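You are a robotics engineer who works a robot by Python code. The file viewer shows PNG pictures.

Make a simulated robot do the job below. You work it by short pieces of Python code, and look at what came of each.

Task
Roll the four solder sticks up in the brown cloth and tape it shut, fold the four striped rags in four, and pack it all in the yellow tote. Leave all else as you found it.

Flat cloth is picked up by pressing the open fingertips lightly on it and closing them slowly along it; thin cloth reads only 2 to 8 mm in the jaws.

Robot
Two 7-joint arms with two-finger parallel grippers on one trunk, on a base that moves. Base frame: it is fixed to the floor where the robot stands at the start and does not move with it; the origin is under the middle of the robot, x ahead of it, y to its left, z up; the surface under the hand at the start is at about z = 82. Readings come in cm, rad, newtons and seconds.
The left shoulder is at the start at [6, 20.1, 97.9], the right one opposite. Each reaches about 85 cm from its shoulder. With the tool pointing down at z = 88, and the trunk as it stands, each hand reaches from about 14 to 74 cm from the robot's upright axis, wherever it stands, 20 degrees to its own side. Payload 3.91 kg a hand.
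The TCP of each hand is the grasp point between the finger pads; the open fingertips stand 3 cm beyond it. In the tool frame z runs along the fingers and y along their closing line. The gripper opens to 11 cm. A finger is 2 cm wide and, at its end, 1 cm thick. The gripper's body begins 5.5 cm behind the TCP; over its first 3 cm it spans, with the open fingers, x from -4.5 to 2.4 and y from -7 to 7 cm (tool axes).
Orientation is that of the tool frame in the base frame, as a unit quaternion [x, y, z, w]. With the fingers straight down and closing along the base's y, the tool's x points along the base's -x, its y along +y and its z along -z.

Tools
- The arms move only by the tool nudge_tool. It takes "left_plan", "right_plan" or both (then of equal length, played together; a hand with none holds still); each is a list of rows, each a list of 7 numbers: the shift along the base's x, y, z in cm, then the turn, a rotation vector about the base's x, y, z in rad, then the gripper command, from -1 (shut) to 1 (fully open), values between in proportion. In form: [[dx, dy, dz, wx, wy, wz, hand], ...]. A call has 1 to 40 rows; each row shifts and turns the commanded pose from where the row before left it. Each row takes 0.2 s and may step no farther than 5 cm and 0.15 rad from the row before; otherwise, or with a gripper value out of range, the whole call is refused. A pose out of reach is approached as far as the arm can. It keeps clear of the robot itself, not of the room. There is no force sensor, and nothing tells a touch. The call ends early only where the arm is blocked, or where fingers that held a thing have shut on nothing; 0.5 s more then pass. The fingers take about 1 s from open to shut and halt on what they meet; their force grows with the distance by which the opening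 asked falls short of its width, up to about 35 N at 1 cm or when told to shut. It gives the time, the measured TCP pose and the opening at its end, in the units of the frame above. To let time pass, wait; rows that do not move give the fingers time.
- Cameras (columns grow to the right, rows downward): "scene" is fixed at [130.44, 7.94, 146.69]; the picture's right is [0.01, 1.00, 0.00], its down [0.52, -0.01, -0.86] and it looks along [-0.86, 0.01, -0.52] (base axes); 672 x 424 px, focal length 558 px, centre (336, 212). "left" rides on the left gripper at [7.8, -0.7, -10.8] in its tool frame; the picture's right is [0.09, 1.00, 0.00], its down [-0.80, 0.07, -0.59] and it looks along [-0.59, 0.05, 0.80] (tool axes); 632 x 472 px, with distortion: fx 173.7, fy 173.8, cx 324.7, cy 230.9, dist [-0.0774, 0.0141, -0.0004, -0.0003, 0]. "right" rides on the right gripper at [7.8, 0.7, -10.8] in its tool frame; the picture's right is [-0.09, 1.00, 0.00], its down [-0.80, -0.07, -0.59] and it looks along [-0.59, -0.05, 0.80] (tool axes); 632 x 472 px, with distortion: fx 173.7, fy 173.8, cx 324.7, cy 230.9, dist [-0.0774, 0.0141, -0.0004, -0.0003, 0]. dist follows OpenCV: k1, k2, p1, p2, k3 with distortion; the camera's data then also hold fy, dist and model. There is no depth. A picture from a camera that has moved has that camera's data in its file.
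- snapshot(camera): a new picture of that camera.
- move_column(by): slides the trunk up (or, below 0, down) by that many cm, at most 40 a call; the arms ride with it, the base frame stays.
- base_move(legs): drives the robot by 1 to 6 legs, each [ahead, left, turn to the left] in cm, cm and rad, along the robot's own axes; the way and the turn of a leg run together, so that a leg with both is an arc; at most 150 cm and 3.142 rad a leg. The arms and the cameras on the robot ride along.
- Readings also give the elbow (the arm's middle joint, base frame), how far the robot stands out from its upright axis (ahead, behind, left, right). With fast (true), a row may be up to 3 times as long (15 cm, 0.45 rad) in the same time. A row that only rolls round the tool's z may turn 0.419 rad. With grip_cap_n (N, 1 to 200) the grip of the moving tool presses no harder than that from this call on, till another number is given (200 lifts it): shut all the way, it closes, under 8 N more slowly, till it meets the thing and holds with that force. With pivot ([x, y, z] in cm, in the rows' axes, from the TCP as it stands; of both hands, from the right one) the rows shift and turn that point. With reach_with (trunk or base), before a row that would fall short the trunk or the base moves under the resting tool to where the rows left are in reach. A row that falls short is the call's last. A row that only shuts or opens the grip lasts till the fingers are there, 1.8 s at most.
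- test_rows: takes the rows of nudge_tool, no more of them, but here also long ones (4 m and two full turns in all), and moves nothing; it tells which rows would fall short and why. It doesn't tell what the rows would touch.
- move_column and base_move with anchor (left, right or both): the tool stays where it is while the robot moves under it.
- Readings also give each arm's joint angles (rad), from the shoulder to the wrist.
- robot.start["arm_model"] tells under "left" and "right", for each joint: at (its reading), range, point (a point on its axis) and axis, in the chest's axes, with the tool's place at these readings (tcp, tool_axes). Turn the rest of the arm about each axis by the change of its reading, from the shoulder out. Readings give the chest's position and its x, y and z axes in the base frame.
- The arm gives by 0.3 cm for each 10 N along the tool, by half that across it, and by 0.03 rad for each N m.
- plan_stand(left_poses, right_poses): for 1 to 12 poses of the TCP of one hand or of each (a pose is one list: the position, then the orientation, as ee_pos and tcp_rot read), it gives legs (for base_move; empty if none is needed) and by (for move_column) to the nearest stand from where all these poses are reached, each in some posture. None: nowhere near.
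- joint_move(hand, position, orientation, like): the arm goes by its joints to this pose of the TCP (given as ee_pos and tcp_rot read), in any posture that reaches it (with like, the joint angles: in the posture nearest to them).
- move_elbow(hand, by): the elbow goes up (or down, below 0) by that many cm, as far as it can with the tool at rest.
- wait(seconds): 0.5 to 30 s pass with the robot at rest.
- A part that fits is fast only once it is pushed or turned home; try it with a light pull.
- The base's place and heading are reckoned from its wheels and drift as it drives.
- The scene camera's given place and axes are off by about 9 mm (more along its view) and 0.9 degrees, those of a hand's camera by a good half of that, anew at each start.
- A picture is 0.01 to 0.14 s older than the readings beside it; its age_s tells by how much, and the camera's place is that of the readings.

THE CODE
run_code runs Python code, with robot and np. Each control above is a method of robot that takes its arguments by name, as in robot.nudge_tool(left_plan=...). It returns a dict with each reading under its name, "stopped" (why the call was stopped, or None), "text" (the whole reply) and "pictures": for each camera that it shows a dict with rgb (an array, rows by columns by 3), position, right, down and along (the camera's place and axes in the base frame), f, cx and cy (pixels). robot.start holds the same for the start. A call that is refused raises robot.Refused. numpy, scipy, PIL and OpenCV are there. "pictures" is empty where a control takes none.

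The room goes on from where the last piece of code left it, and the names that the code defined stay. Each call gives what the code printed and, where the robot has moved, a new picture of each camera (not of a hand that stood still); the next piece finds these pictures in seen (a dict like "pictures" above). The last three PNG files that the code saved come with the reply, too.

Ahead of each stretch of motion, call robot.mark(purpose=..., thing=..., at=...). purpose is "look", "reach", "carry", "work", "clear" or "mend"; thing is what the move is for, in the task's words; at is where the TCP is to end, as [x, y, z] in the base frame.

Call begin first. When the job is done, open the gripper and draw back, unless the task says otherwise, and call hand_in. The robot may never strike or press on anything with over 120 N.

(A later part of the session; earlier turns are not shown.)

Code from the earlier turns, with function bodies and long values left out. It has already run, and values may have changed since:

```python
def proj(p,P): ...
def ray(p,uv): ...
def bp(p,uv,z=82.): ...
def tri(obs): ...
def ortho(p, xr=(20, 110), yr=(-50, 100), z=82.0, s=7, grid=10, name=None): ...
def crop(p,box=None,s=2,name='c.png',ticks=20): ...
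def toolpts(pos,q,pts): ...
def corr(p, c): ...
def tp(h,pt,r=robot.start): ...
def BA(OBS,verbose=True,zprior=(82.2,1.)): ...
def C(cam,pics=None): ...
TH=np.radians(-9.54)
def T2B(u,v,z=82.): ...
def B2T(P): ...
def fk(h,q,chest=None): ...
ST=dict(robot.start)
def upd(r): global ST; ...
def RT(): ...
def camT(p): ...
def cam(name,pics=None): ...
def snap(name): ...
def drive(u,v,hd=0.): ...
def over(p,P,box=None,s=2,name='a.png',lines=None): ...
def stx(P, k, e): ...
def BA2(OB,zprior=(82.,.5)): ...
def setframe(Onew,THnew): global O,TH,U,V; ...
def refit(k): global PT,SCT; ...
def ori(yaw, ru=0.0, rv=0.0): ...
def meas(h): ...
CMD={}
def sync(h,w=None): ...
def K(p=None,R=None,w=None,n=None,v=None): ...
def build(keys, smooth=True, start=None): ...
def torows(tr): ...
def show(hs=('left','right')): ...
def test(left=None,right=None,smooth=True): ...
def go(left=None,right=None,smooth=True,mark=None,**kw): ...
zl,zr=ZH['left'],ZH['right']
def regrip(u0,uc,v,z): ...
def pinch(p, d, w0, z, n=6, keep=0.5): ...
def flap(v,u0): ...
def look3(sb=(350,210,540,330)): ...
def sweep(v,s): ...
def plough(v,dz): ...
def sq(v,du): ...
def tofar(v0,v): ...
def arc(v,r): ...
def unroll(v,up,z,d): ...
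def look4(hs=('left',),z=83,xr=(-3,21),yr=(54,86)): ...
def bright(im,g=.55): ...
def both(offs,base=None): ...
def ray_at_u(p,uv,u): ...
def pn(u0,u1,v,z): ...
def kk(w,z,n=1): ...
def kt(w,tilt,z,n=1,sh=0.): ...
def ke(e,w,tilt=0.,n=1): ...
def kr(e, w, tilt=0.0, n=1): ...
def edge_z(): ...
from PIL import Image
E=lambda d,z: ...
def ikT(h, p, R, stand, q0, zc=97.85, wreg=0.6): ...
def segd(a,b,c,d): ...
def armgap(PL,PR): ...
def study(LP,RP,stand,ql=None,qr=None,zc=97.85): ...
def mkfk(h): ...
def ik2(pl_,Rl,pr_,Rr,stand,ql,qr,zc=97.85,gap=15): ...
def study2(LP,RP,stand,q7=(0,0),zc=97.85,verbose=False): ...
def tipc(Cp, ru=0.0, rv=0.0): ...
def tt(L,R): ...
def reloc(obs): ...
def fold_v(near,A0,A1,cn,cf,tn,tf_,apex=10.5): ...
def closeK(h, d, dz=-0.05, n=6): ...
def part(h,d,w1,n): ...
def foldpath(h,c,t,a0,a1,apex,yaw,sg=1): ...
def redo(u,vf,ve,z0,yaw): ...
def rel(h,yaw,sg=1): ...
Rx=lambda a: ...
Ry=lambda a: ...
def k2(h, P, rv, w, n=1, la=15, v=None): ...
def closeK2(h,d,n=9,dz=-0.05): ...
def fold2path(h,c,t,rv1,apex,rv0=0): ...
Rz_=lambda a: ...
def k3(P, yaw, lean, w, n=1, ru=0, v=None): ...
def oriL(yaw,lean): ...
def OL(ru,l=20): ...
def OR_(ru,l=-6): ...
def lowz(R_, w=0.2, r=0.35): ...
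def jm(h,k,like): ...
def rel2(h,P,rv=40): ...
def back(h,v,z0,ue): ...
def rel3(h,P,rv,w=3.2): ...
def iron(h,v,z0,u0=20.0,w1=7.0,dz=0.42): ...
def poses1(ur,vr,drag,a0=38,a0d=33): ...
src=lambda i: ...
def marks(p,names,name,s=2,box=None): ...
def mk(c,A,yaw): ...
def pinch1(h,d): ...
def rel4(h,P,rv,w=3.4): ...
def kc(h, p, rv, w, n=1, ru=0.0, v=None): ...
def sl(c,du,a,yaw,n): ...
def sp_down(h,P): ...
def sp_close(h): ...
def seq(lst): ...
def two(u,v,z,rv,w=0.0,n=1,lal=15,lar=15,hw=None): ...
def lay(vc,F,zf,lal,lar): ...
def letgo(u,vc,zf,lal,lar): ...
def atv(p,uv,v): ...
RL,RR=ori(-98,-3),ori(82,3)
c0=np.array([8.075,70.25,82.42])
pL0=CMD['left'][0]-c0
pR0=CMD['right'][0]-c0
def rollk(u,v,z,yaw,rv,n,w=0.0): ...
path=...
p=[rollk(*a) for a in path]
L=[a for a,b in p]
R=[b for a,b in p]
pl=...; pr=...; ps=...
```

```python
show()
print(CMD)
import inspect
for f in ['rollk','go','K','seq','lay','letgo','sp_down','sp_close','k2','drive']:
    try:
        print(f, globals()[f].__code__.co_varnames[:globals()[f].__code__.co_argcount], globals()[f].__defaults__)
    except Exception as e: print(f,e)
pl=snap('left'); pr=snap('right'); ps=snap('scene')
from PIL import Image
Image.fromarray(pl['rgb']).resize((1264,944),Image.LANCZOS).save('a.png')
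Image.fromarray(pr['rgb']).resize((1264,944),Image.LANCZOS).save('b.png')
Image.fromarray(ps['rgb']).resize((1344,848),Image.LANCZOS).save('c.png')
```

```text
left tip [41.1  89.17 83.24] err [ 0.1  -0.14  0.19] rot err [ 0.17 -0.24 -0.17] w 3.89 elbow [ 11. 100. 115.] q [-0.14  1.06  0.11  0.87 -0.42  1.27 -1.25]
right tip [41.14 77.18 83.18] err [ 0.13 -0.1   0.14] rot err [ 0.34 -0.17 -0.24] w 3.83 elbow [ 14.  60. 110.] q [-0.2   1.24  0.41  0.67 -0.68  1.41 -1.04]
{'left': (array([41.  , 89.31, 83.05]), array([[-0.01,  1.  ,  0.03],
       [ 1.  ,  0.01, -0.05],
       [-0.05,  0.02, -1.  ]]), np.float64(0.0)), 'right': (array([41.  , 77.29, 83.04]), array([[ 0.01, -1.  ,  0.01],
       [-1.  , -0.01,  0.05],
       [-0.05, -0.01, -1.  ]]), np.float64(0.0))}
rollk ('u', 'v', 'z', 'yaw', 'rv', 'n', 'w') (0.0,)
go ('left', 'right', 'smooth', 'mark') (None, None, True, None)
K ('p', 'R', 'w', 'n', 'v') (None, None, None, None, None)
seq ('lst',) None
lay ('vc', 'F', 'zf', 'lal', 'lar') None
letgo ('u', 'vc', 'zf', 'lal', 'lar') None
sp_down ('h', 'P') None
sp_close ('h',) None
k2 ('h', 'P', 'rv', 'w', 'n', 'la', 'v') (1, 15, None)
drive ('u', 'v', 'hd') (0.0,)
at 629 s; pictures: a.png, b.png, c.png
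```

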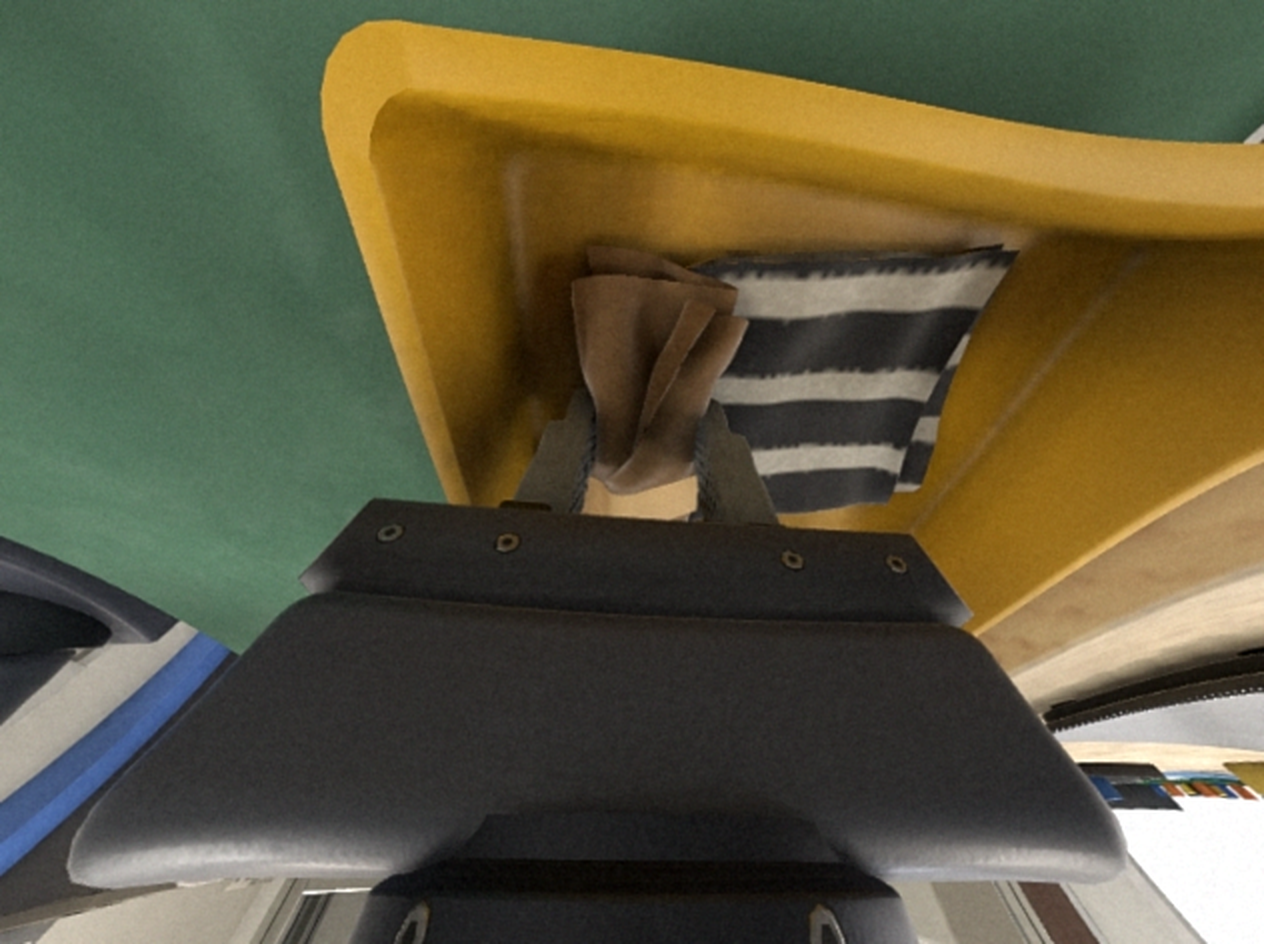

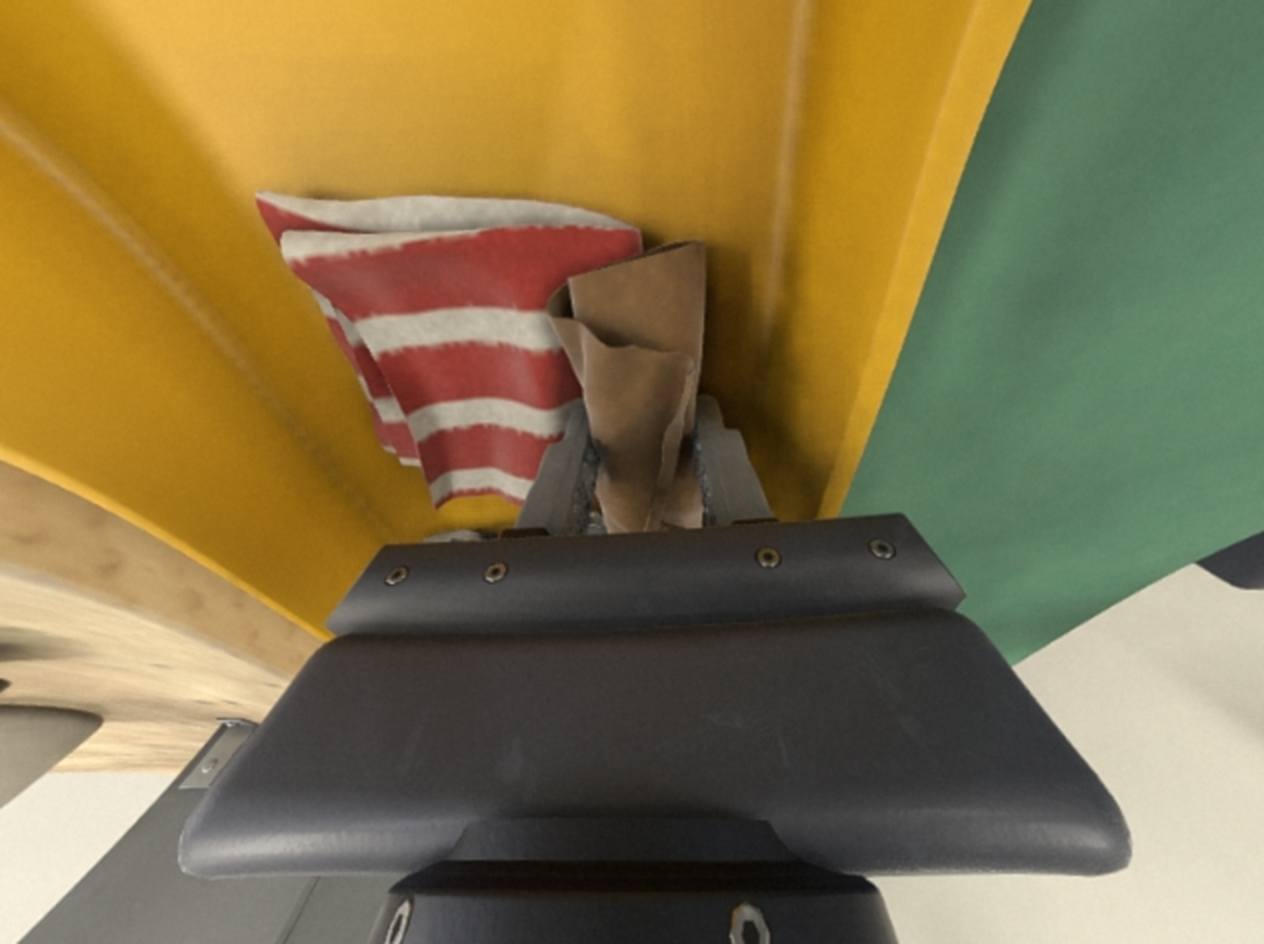

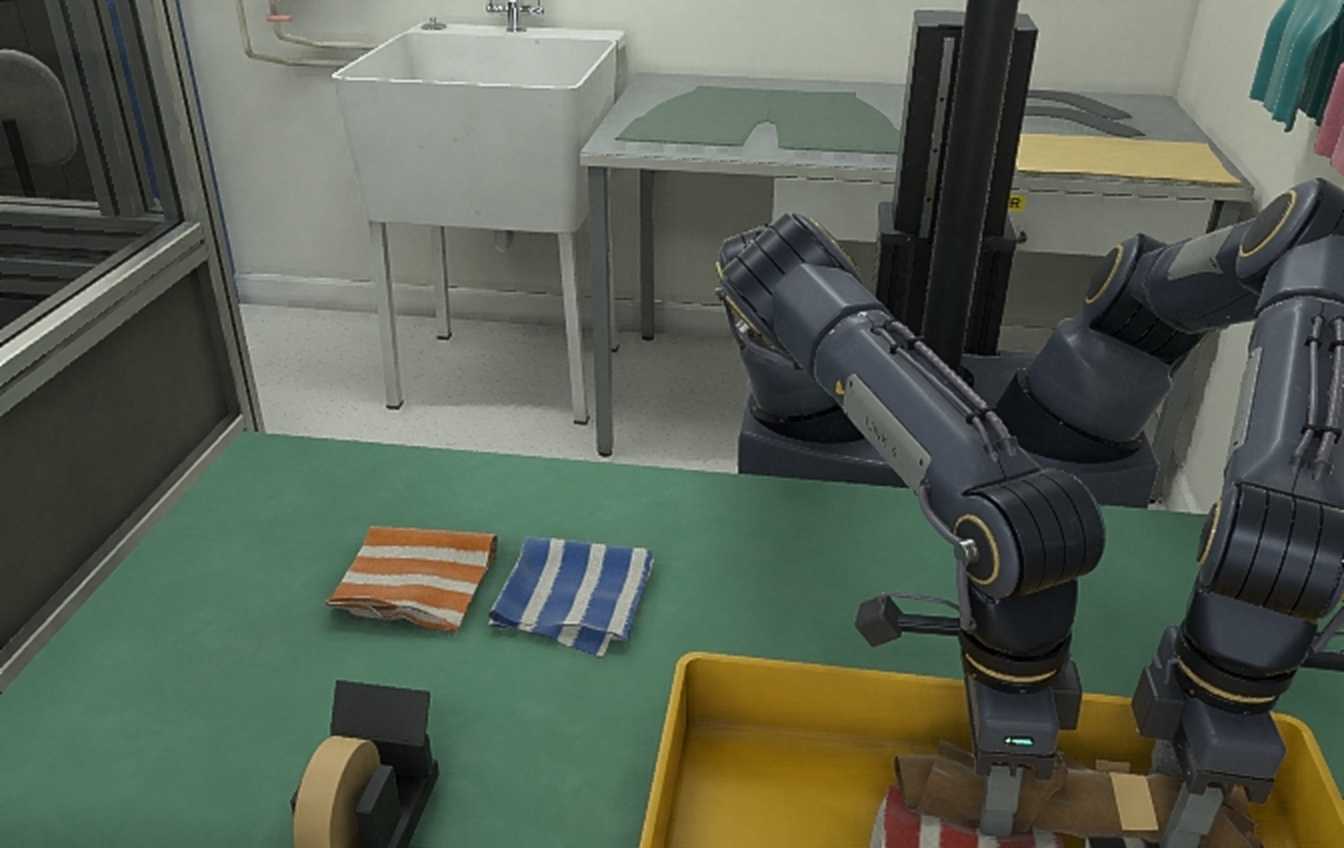

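```python
import io,contextlib,re
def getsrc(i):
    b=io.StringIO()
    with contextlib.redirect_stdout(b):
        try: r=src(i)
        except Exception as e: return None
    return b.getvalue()
allsrc={}
for i in range(0,200):
    s=getsrc(i)
    if s: allsrc[i]=s
print(len(allsrc), max(allsrc))
def finddef(name):
    for i in sorted(allsrc,reverse=True):
        s=allsrc[i]
        m=re.search(r'^def '+name+r'\(.*?(?=^\S)',s+'\nX',re.S|re.M)
        if m: return i,m.group(0)
    return None,None
for n in ['rollk','go','K','seq','lay','letgo','sp_down','sp_close','k2','drive','ori','test','sync','kc','show']:
    i,s=finddef(n)
    print('#',i); print(s)
```

```text
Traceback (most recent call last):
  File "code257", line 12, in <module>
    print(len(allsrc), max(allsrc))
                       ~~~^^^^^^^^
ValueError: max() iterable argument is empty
at 629 s; pictures: none, as the robot has not moved
```

```python
for h in ('left','right'):
    p,R_,w=CMD[h]; CMD[h]=(p,R_,3.6)
path=[(41.05,83.3,83.05,8.4,-1,2,4.2),(41.3,83.3,83.1,8.4,-1,3,5.5),(41.3,83.3,83.1,8.4,-1,1,5.5),(41.3,83.3,86.5,8.4,-4,4,5.5),(40.8,83.3,91.5,8.4,-9,3,5.5)]
p=[rollk(*a) for a in path];L=[a for a,b in p];R=[b for a,b in p]
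if test(L,R,False):
    go(L,R,smooth=False,mark=('clear','the taped roll'));show()
    pl=snap('left');pr=snap('right');ps=snap('scene')
    crop(pl,(200,110,450,290),5,'a.png',20);crop(pr,(200,110,450,290),5,'b.png',20);crop(ps,(420,330,672,424),5,'c.png',20)
```

```text
13 rows: every row is in reach
left tip [40.83 89.17 91.45] err [ 0.03 -0.14 -0.05] rot err [ 0.18 -0.12 -0.14] w 5.51 elbow [  8. 101. 120.] q [-0.19  0.87  0.11  0.98 -0.44  1.23 -1.22]
right tip [40.89 77.18 91.48] err [ 0.09 -0.1  -0.01] rot err [0.32 0.26 0.14] w 5.47 elbow [ 11.  58. 116.] q [-0.24  1.06  0.44  0.79 -0.72  1.39 -0.99]
at 641 s; pictures: scene, right, left, a.png, b.png, c.png
```

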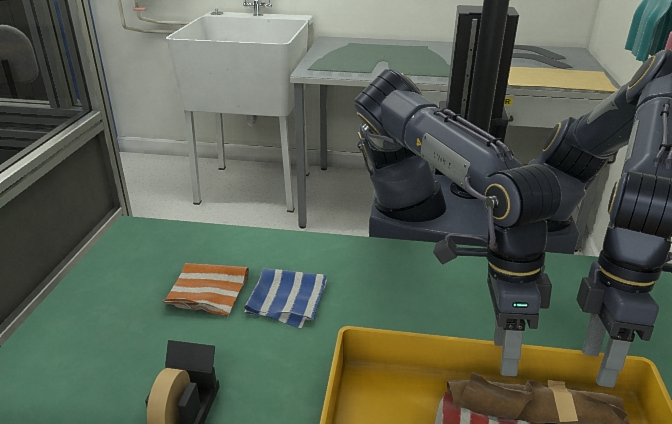

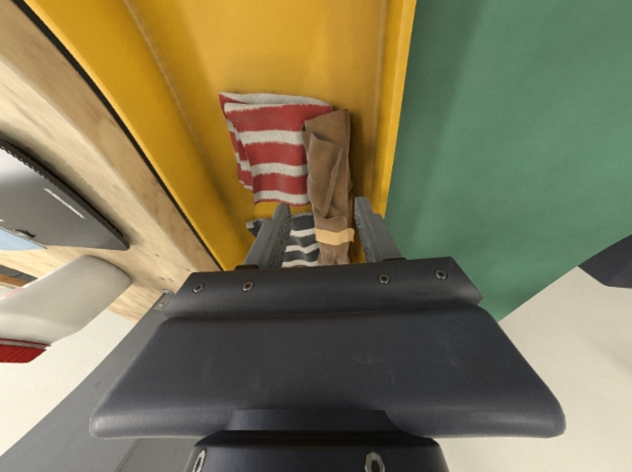

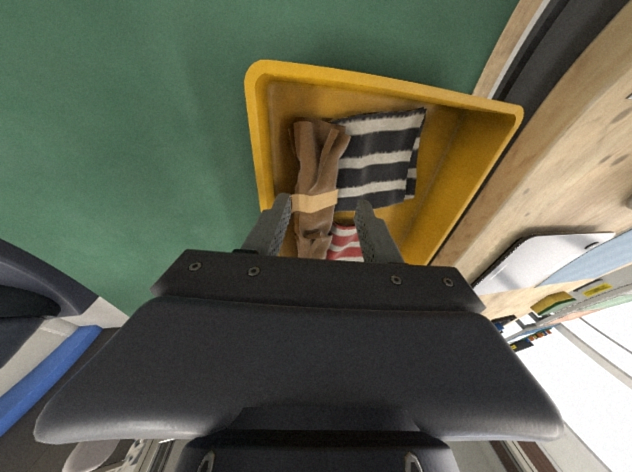

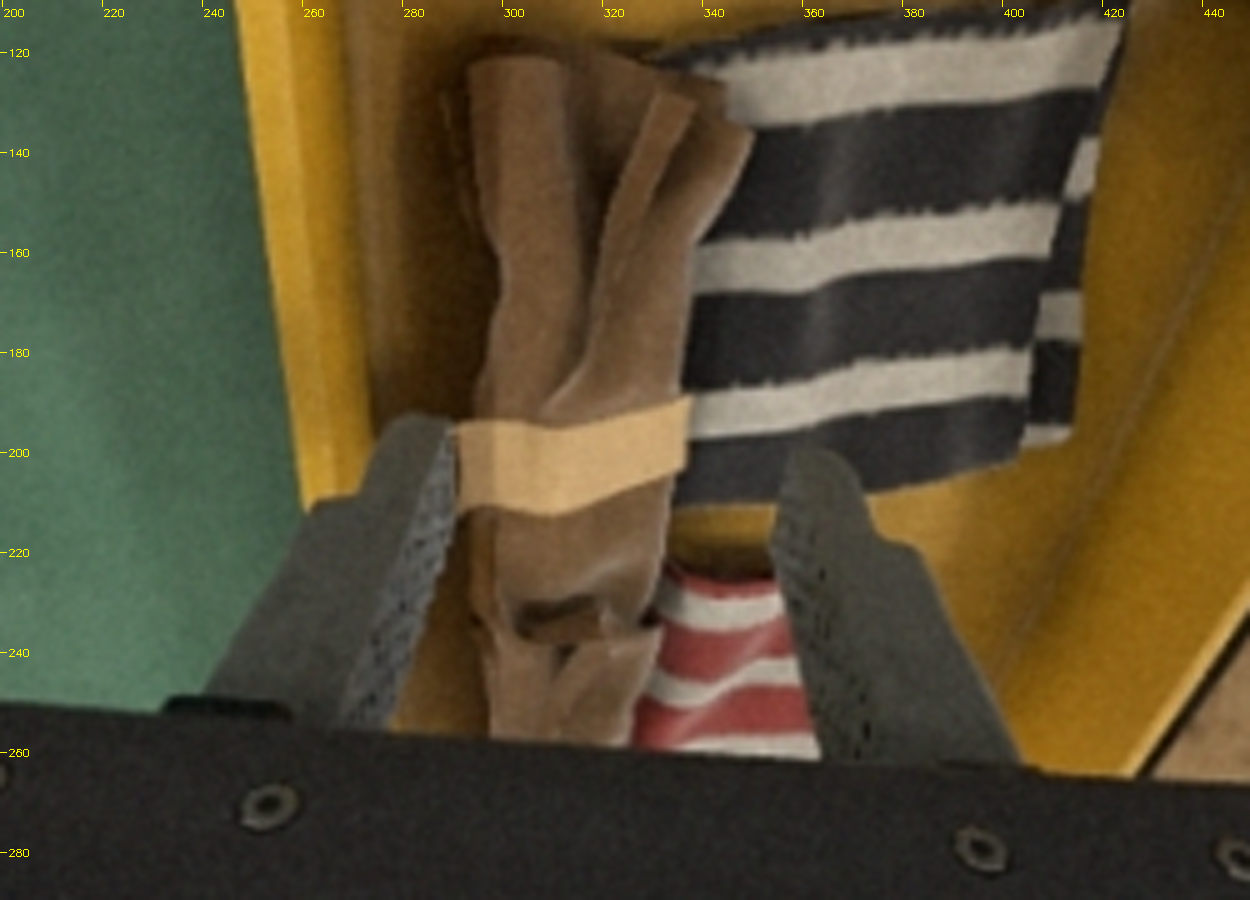

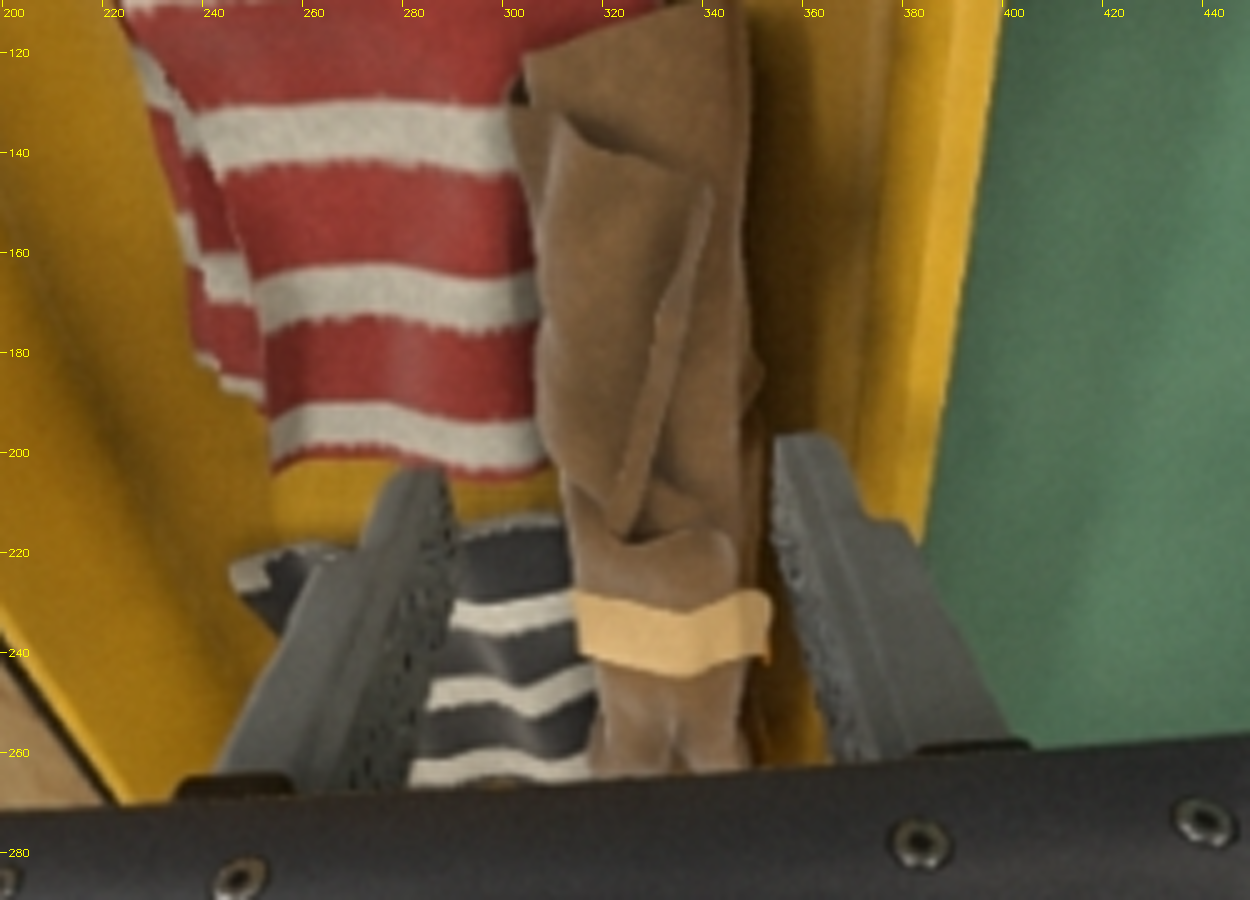

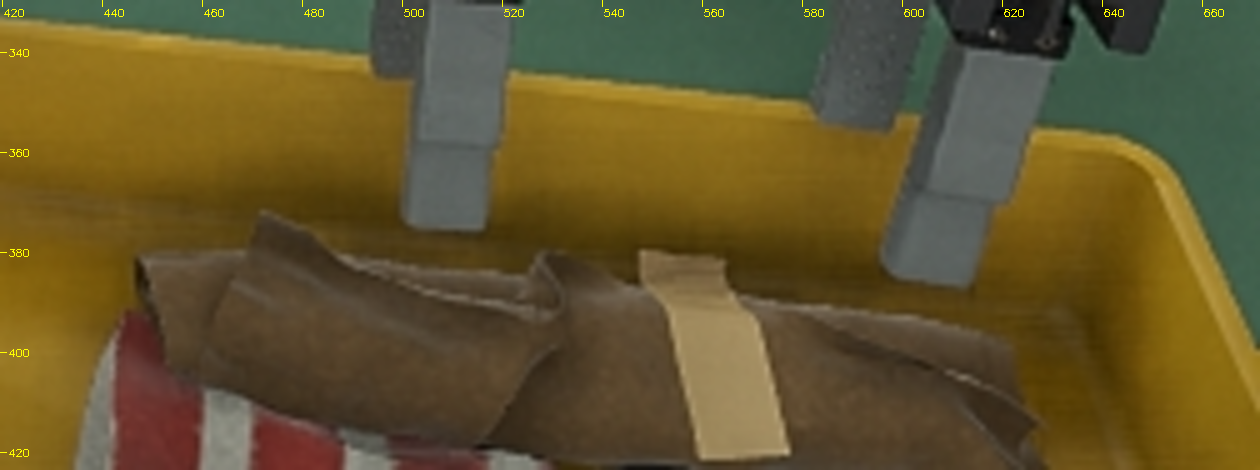

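```python
a=ortho(pr,(30,64),(48,84),89,26,2,'a.png');b=ortho(pr,(30,64),(48,84),82.4,26,2,'b.png')
ortho(ps,(8,36),(16,56),82.6,30,2,'c.png')
```

```text
at 641 s; pictures: a.png, b.png, c.png
```

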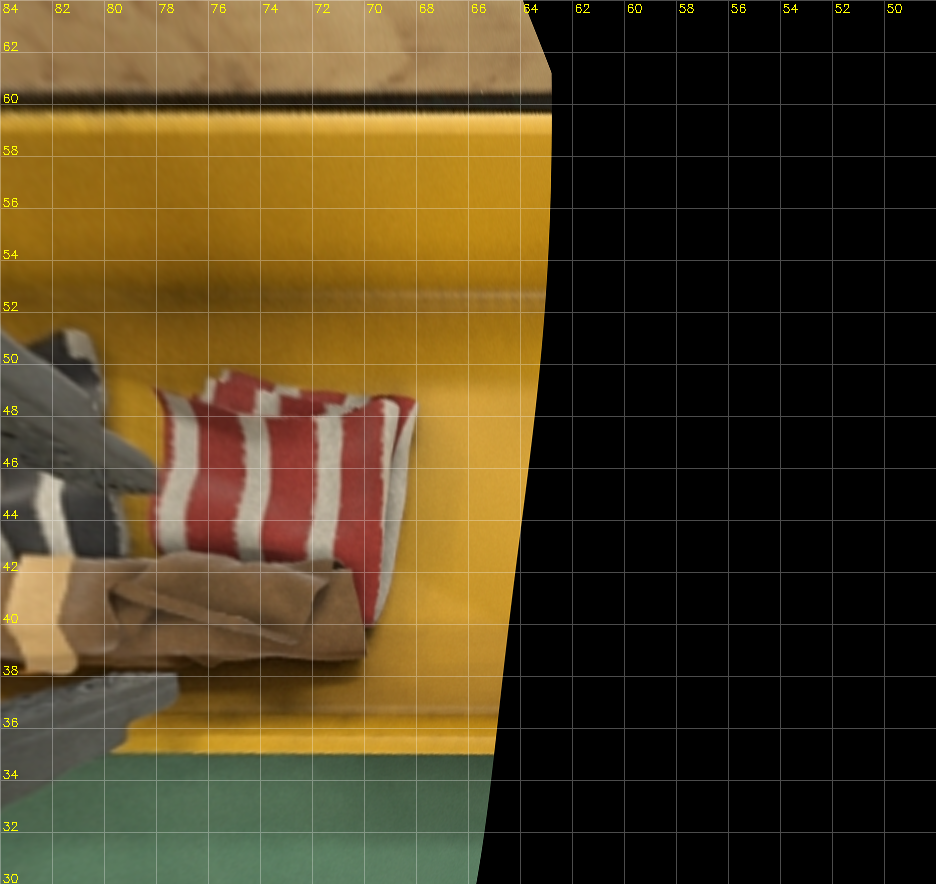

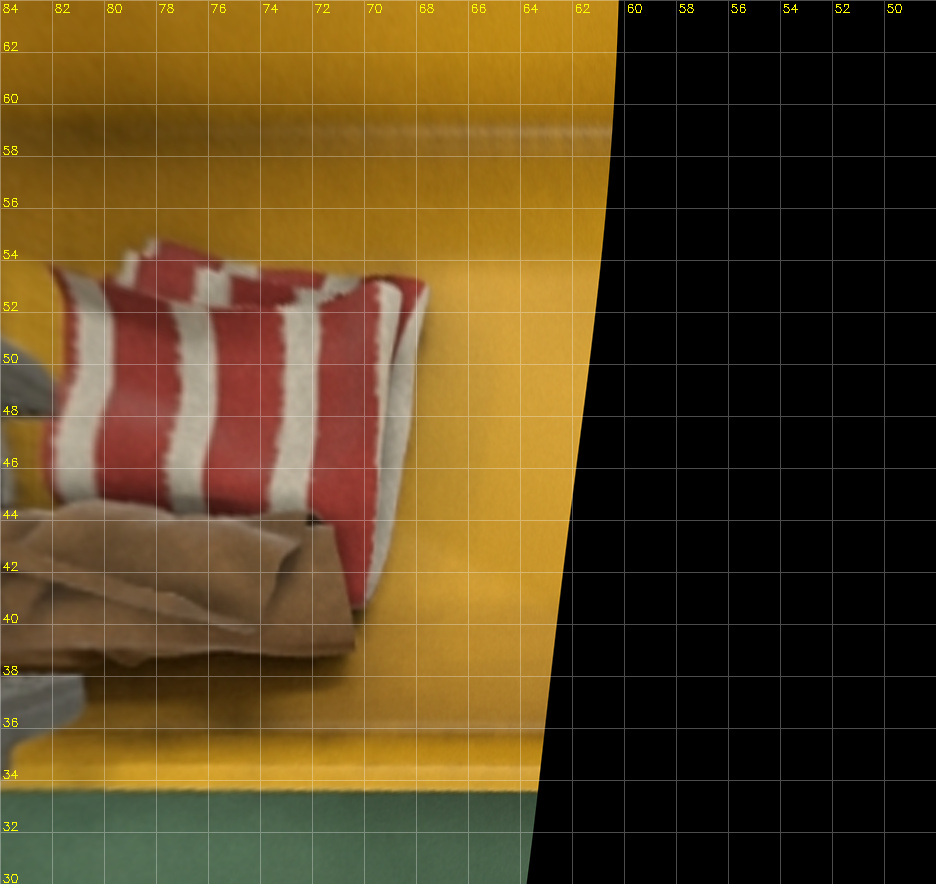

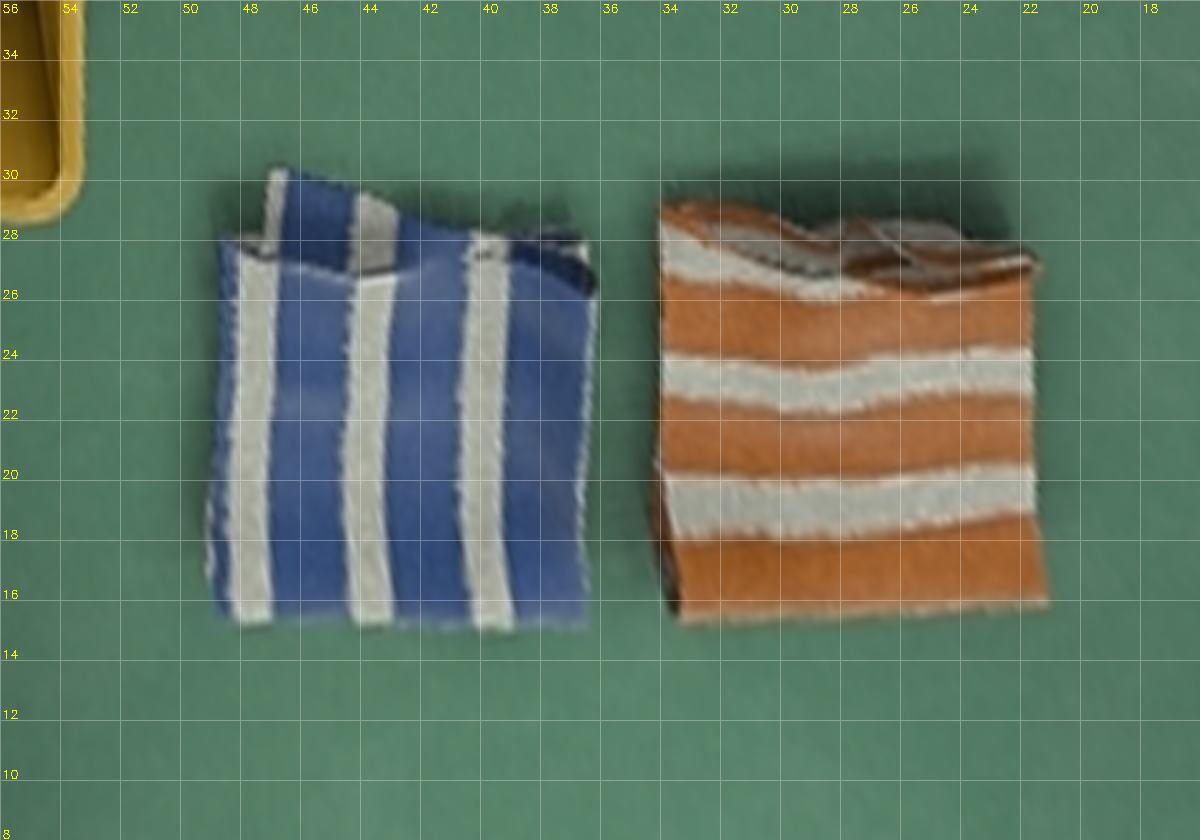

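```python
x,y,h=ST['robot x, y, heading'];b0=B2T(np.array([x,y,0.]));print(b0,h-TH)
b1=np.array([-23.2,51.0]);dd=b1-b0[:2]
HW=4.8;WS=2.8
L,R=seq([(31,79,93,-9,4.0,4,8,8),(16.2-dd[0],42.7-dd[1],87.2,-5.5,WS,6)])
if test(L,R):
    go(L,R,mark=('reach','blue striped rag'))
    robot.mark(purpose='reach',thing='blue striped rag',at=[float(x) for x in T2B(16,42.7,90).round(1)])
    drive(*b1);sync('left');sync('right');show()
    pl=snap('left');pr=snap('right');ps=snap('scene')
    ortho(pl,(8,34),(30,56),82.6,36,1,'a.png');ortho(pr,(8,34),(28,54),82.6,36,1,'b.png');ortho(pl,(30,64),(44,84),89,24,2,'c.png')
```

```text
[-23.45  77.46   0.  ] 0.00230241065852424
10 rows: every row is in reach
leg [0.2185960554217689, -26.461418397018743, -0.00230241065852424]
robot in table frame [-23.08  51.11   0.  ] 0.006302410658524243
left tip [16.39 46.07 87.43] err [0. 0. 0.] rot err [0. 0. 0.] w 2.83 elbow [ -1.  73. 127.] q [-0.46  0.56  0.21  1.88 -0.36  0.72 -0.7 ]
right tip [16.38 38.47 87.47] err [0. 0. 0.] rot err [0. 0. 0.] w 2.77 elbow [ -7.  17. 127.] q [ 0.32  0.31  0.58  2.06 -0.39  0.78 -1.09]
at 645 s; pictures: scene, right, left, a.png, b.png, c.png
```

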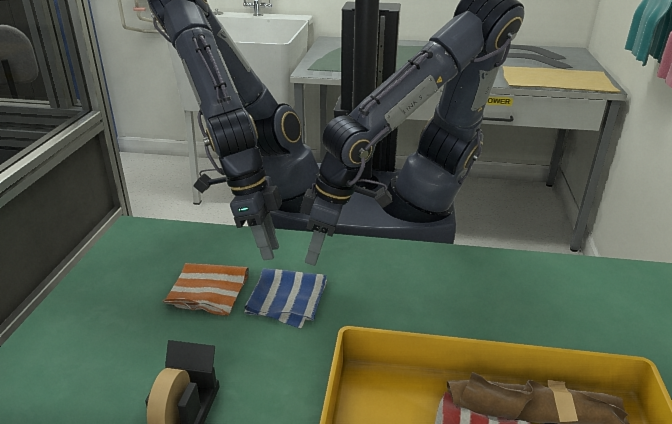

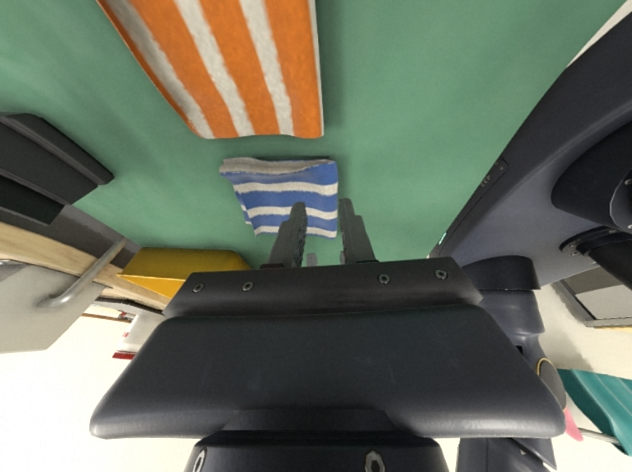

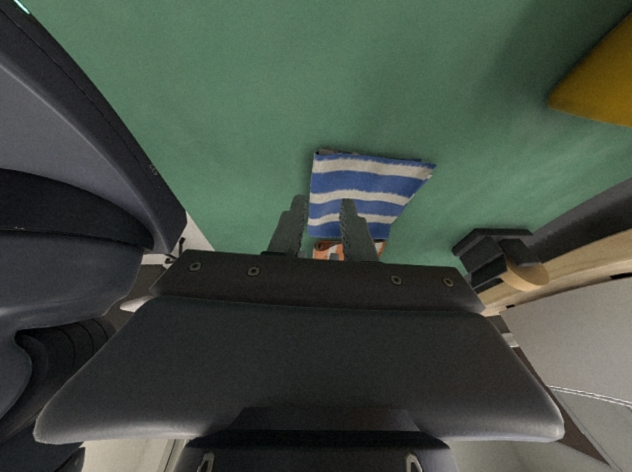

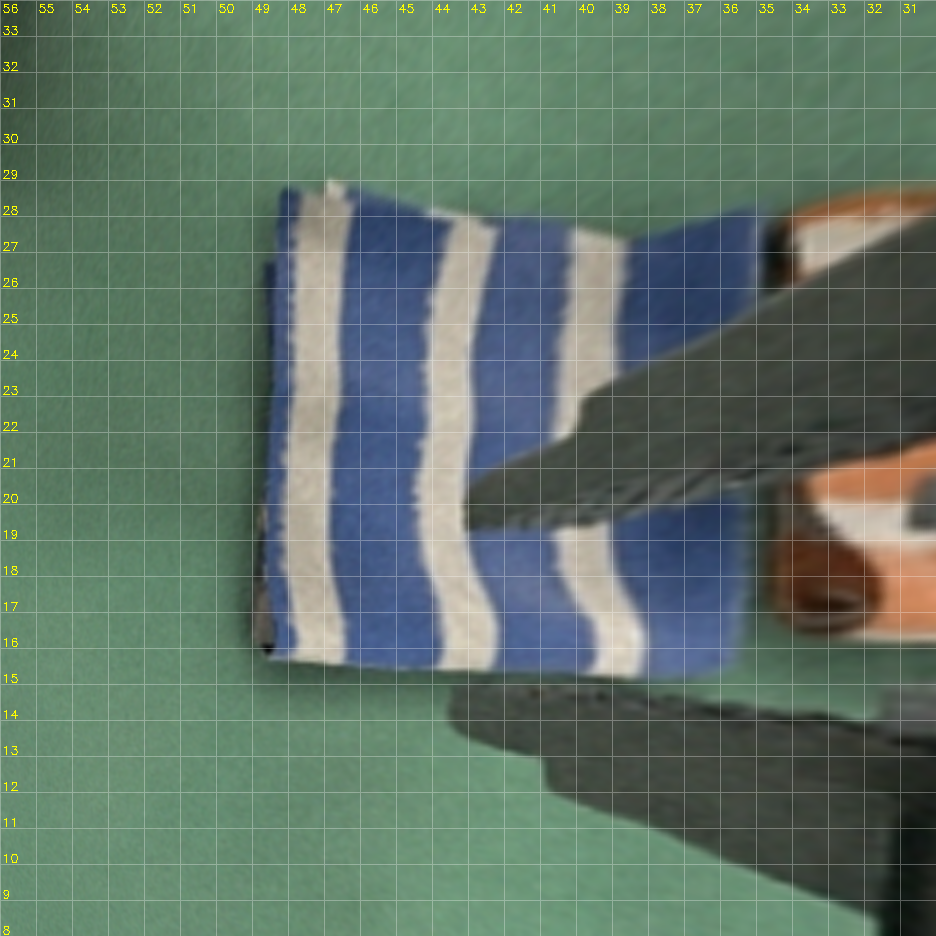

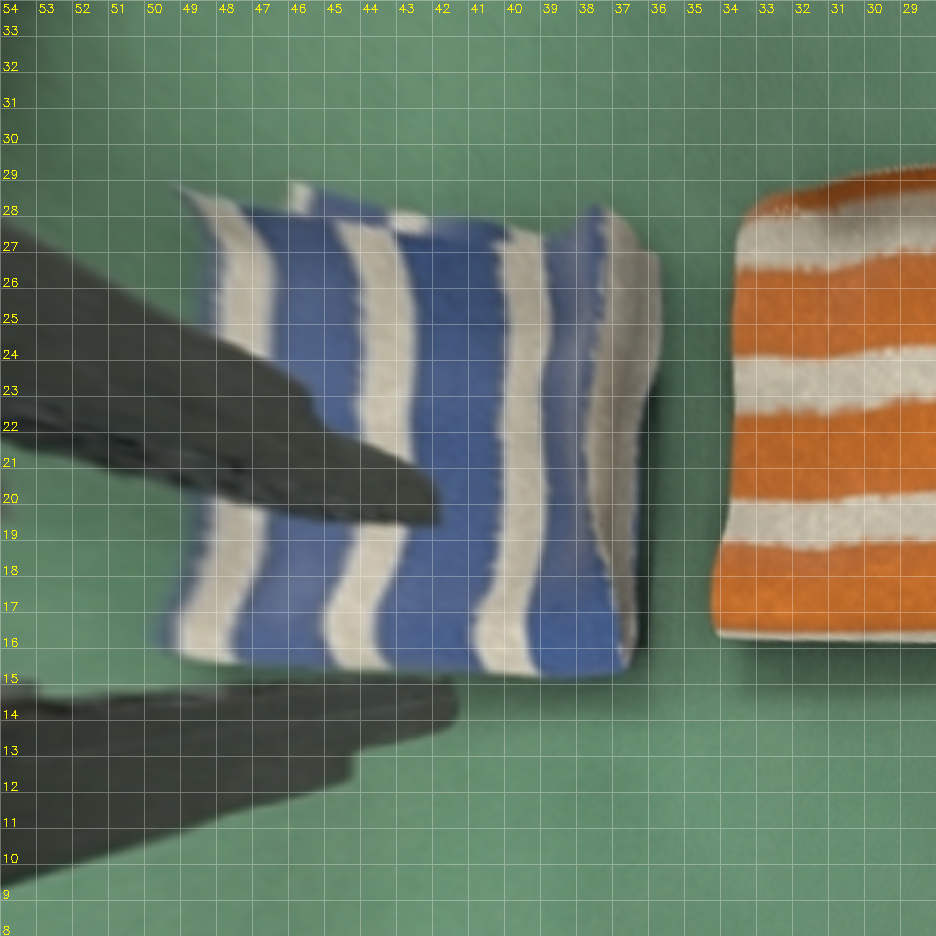

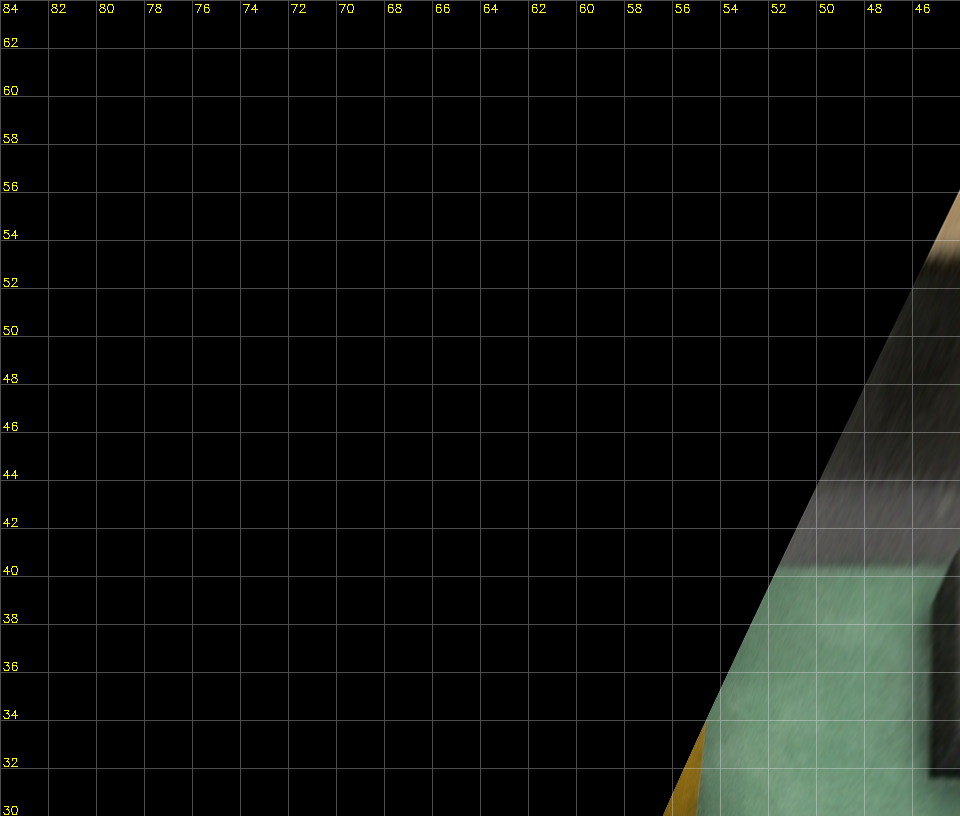

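```python
print(bp(pl,(549,101),82.0),bp(pl,(560,110),82.0),bp(pl,(630,126),82.0),bp(pl,(600,45),82.0))
PL=[16.65,47.4];PR=[16.2,37.85]
L=sp_down('left',PL);R=sp_down('right',PR);L[0]['n']=R[0]['n']=3
go(L,R,mark=('reach','blue striped rag'));show()
pl=snap('left');pr=snap('right');crop(pl,(240,150,410,250),6,'a.png',20);crop(pr,(240,150,400,250),6,'b.png',20)
```

```text
[36.57 54.75 82.  ] [38.57 54.23 82.  ] [47.96 53.29 82.  ] [36.13 57.64 82.  ]
left tip [16.61 46.34 82.54] err [-0.01 -0.1   0.2 ] rot err [ 0.06 -0.29  0.06] w 2.84 elbow [  1.  72. 126.] q [-0.45  0.66  0.16  1.93 -0.42  0.57 -0.68]
right tip [16.16 38.72 82.44] err [-0.01 -0.1   0.14] rot err [ 0.23 -0.19  0.28] w 2.77 elbow [ -4.  17. 126.] q [ 0.28  0.42  0.49  2.13 -0.52  0.62 -1.01]
at 647 s; pictures: scene, right, left, a.png, b.png
```

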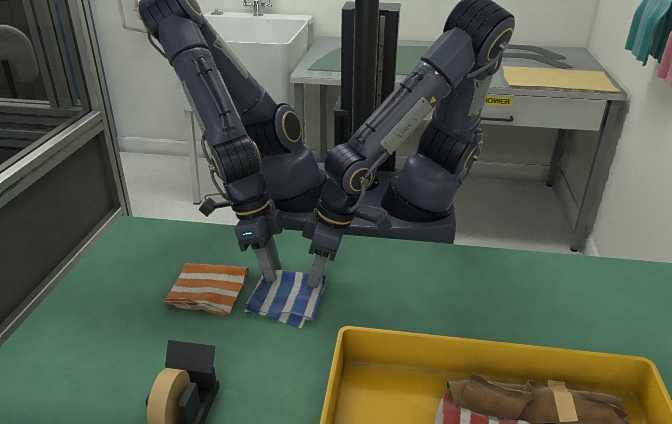

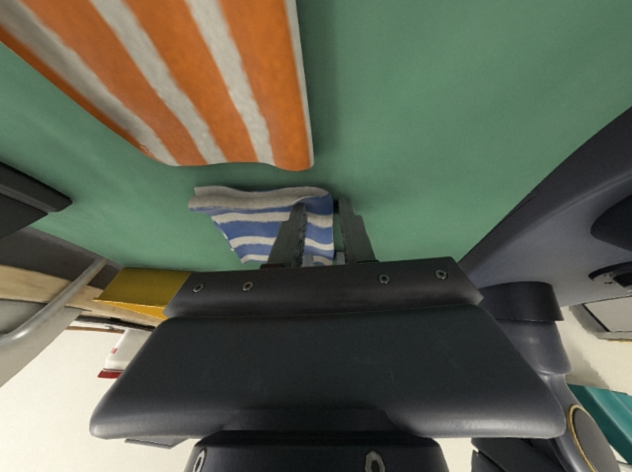

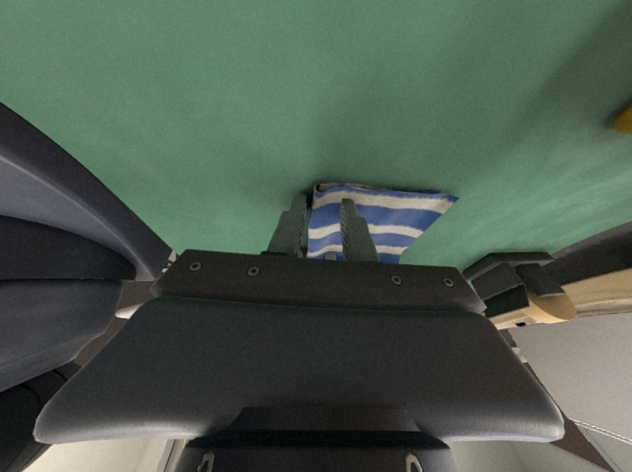

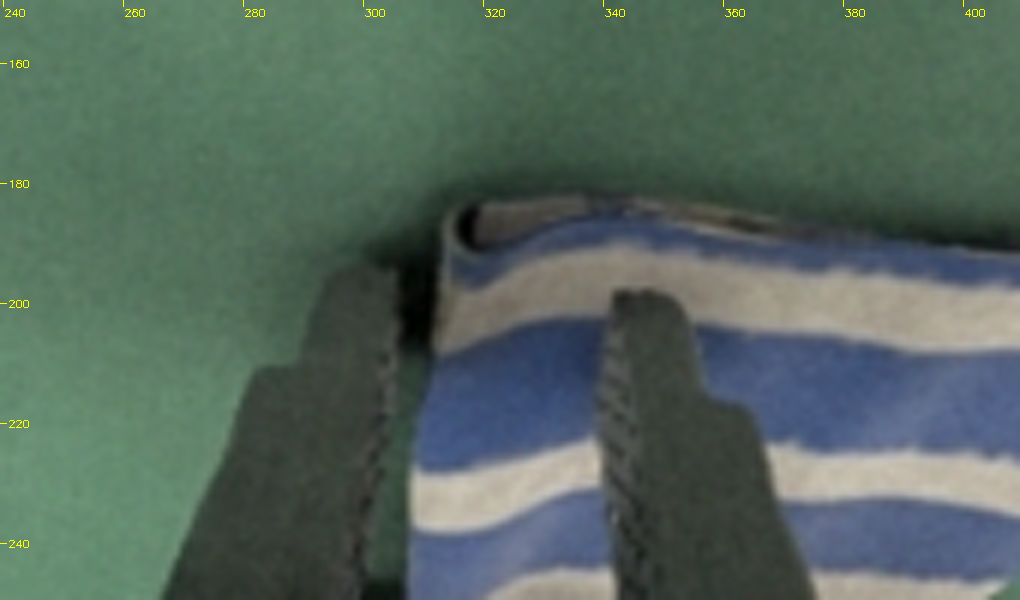

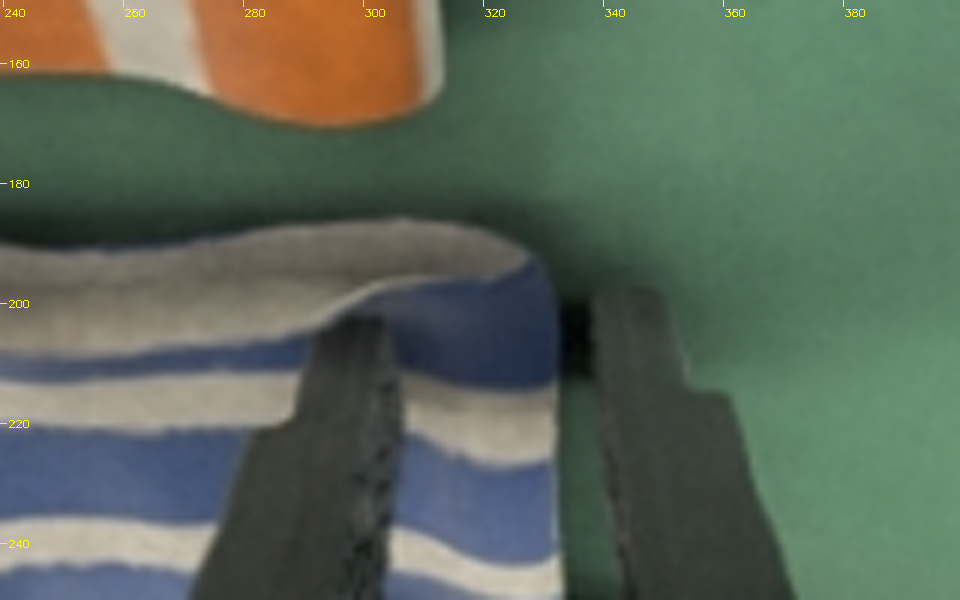

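```python
go(sp_close('left'),sp_close('right'),smooth=False,mark=('reach','blue striped rag'));show()
HW=(47.4-37.85)/2;vc=63.0
L,R=seq([(19.0,42.65,85.5,-7,0,3),(22.5,44.5,94,-14,0,4),(27,53,102,-22,0,4),(39,61.5,103.5,-30,0,5),(50,vc,100.5,-35,0,4)])
L2,R2=lay(vc,56,82.5,15,8)
if min(ST['left_gripper_width'],ST['right_gripper_width'])>0.25 and test(L+L2,R+R2):
    go(L,R,mark=('carry','blue striped rag'));show()
    pl=snap('left');pr=snap('right');ps=snap('scene')
    crop(pl,(150,40,480,300),4,'a.png',20);crop(pr,(150,40,480,300),4,'b.png',20)
    a=ortho(pl,(30,64),(44,90),89,18,2);b=ortho(pr,(30,64),(44,90),89,18,2)
    Image.fromarray(np.vstack([a,b])).save('c.png')
```

```text
left tip [17.45 46.28 82.73] err [-0.27 -0.16  0.27] rot err [-0.12  0.16 -0.17] w 0.79 elbow [  2.  72. 126.] q [-0.42  0.67  0.17  1.89 -0.41  0.6  -0.72]
right tip [17.11 38.82 82.58] err [-0.17  0.    0.17] rot err [-0.04  0.23  0.08] w 0.63 elbow [ -3.  17. 125.] q [ 0.27  0.45  0.48  2.08 -0.52  0.65 -1.01]
36 rows: every row is in reach
left tip [ 49.84  66.81 100.73] err [-0.01 -0.   -0.01] rot err [0.06 0.03 0.05] w 0.27 elbow [  6.  79. 121.] q [-0.02  0.76  0.21  0.94 -0.31  0.89 -1.52]
right tip [ 49.81  59.16 100.69] err [-0.04 -0.03  0.  ] rot err [0.13 0.09 0.03] w 0.29 elbow [ 11.  35. 116.] q [-0.35  1.09  0.46  0.63 -0.82  1.03 -1.01]
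at 654 s; pictures: scene, right, left, a.png, b.png, c.png
```

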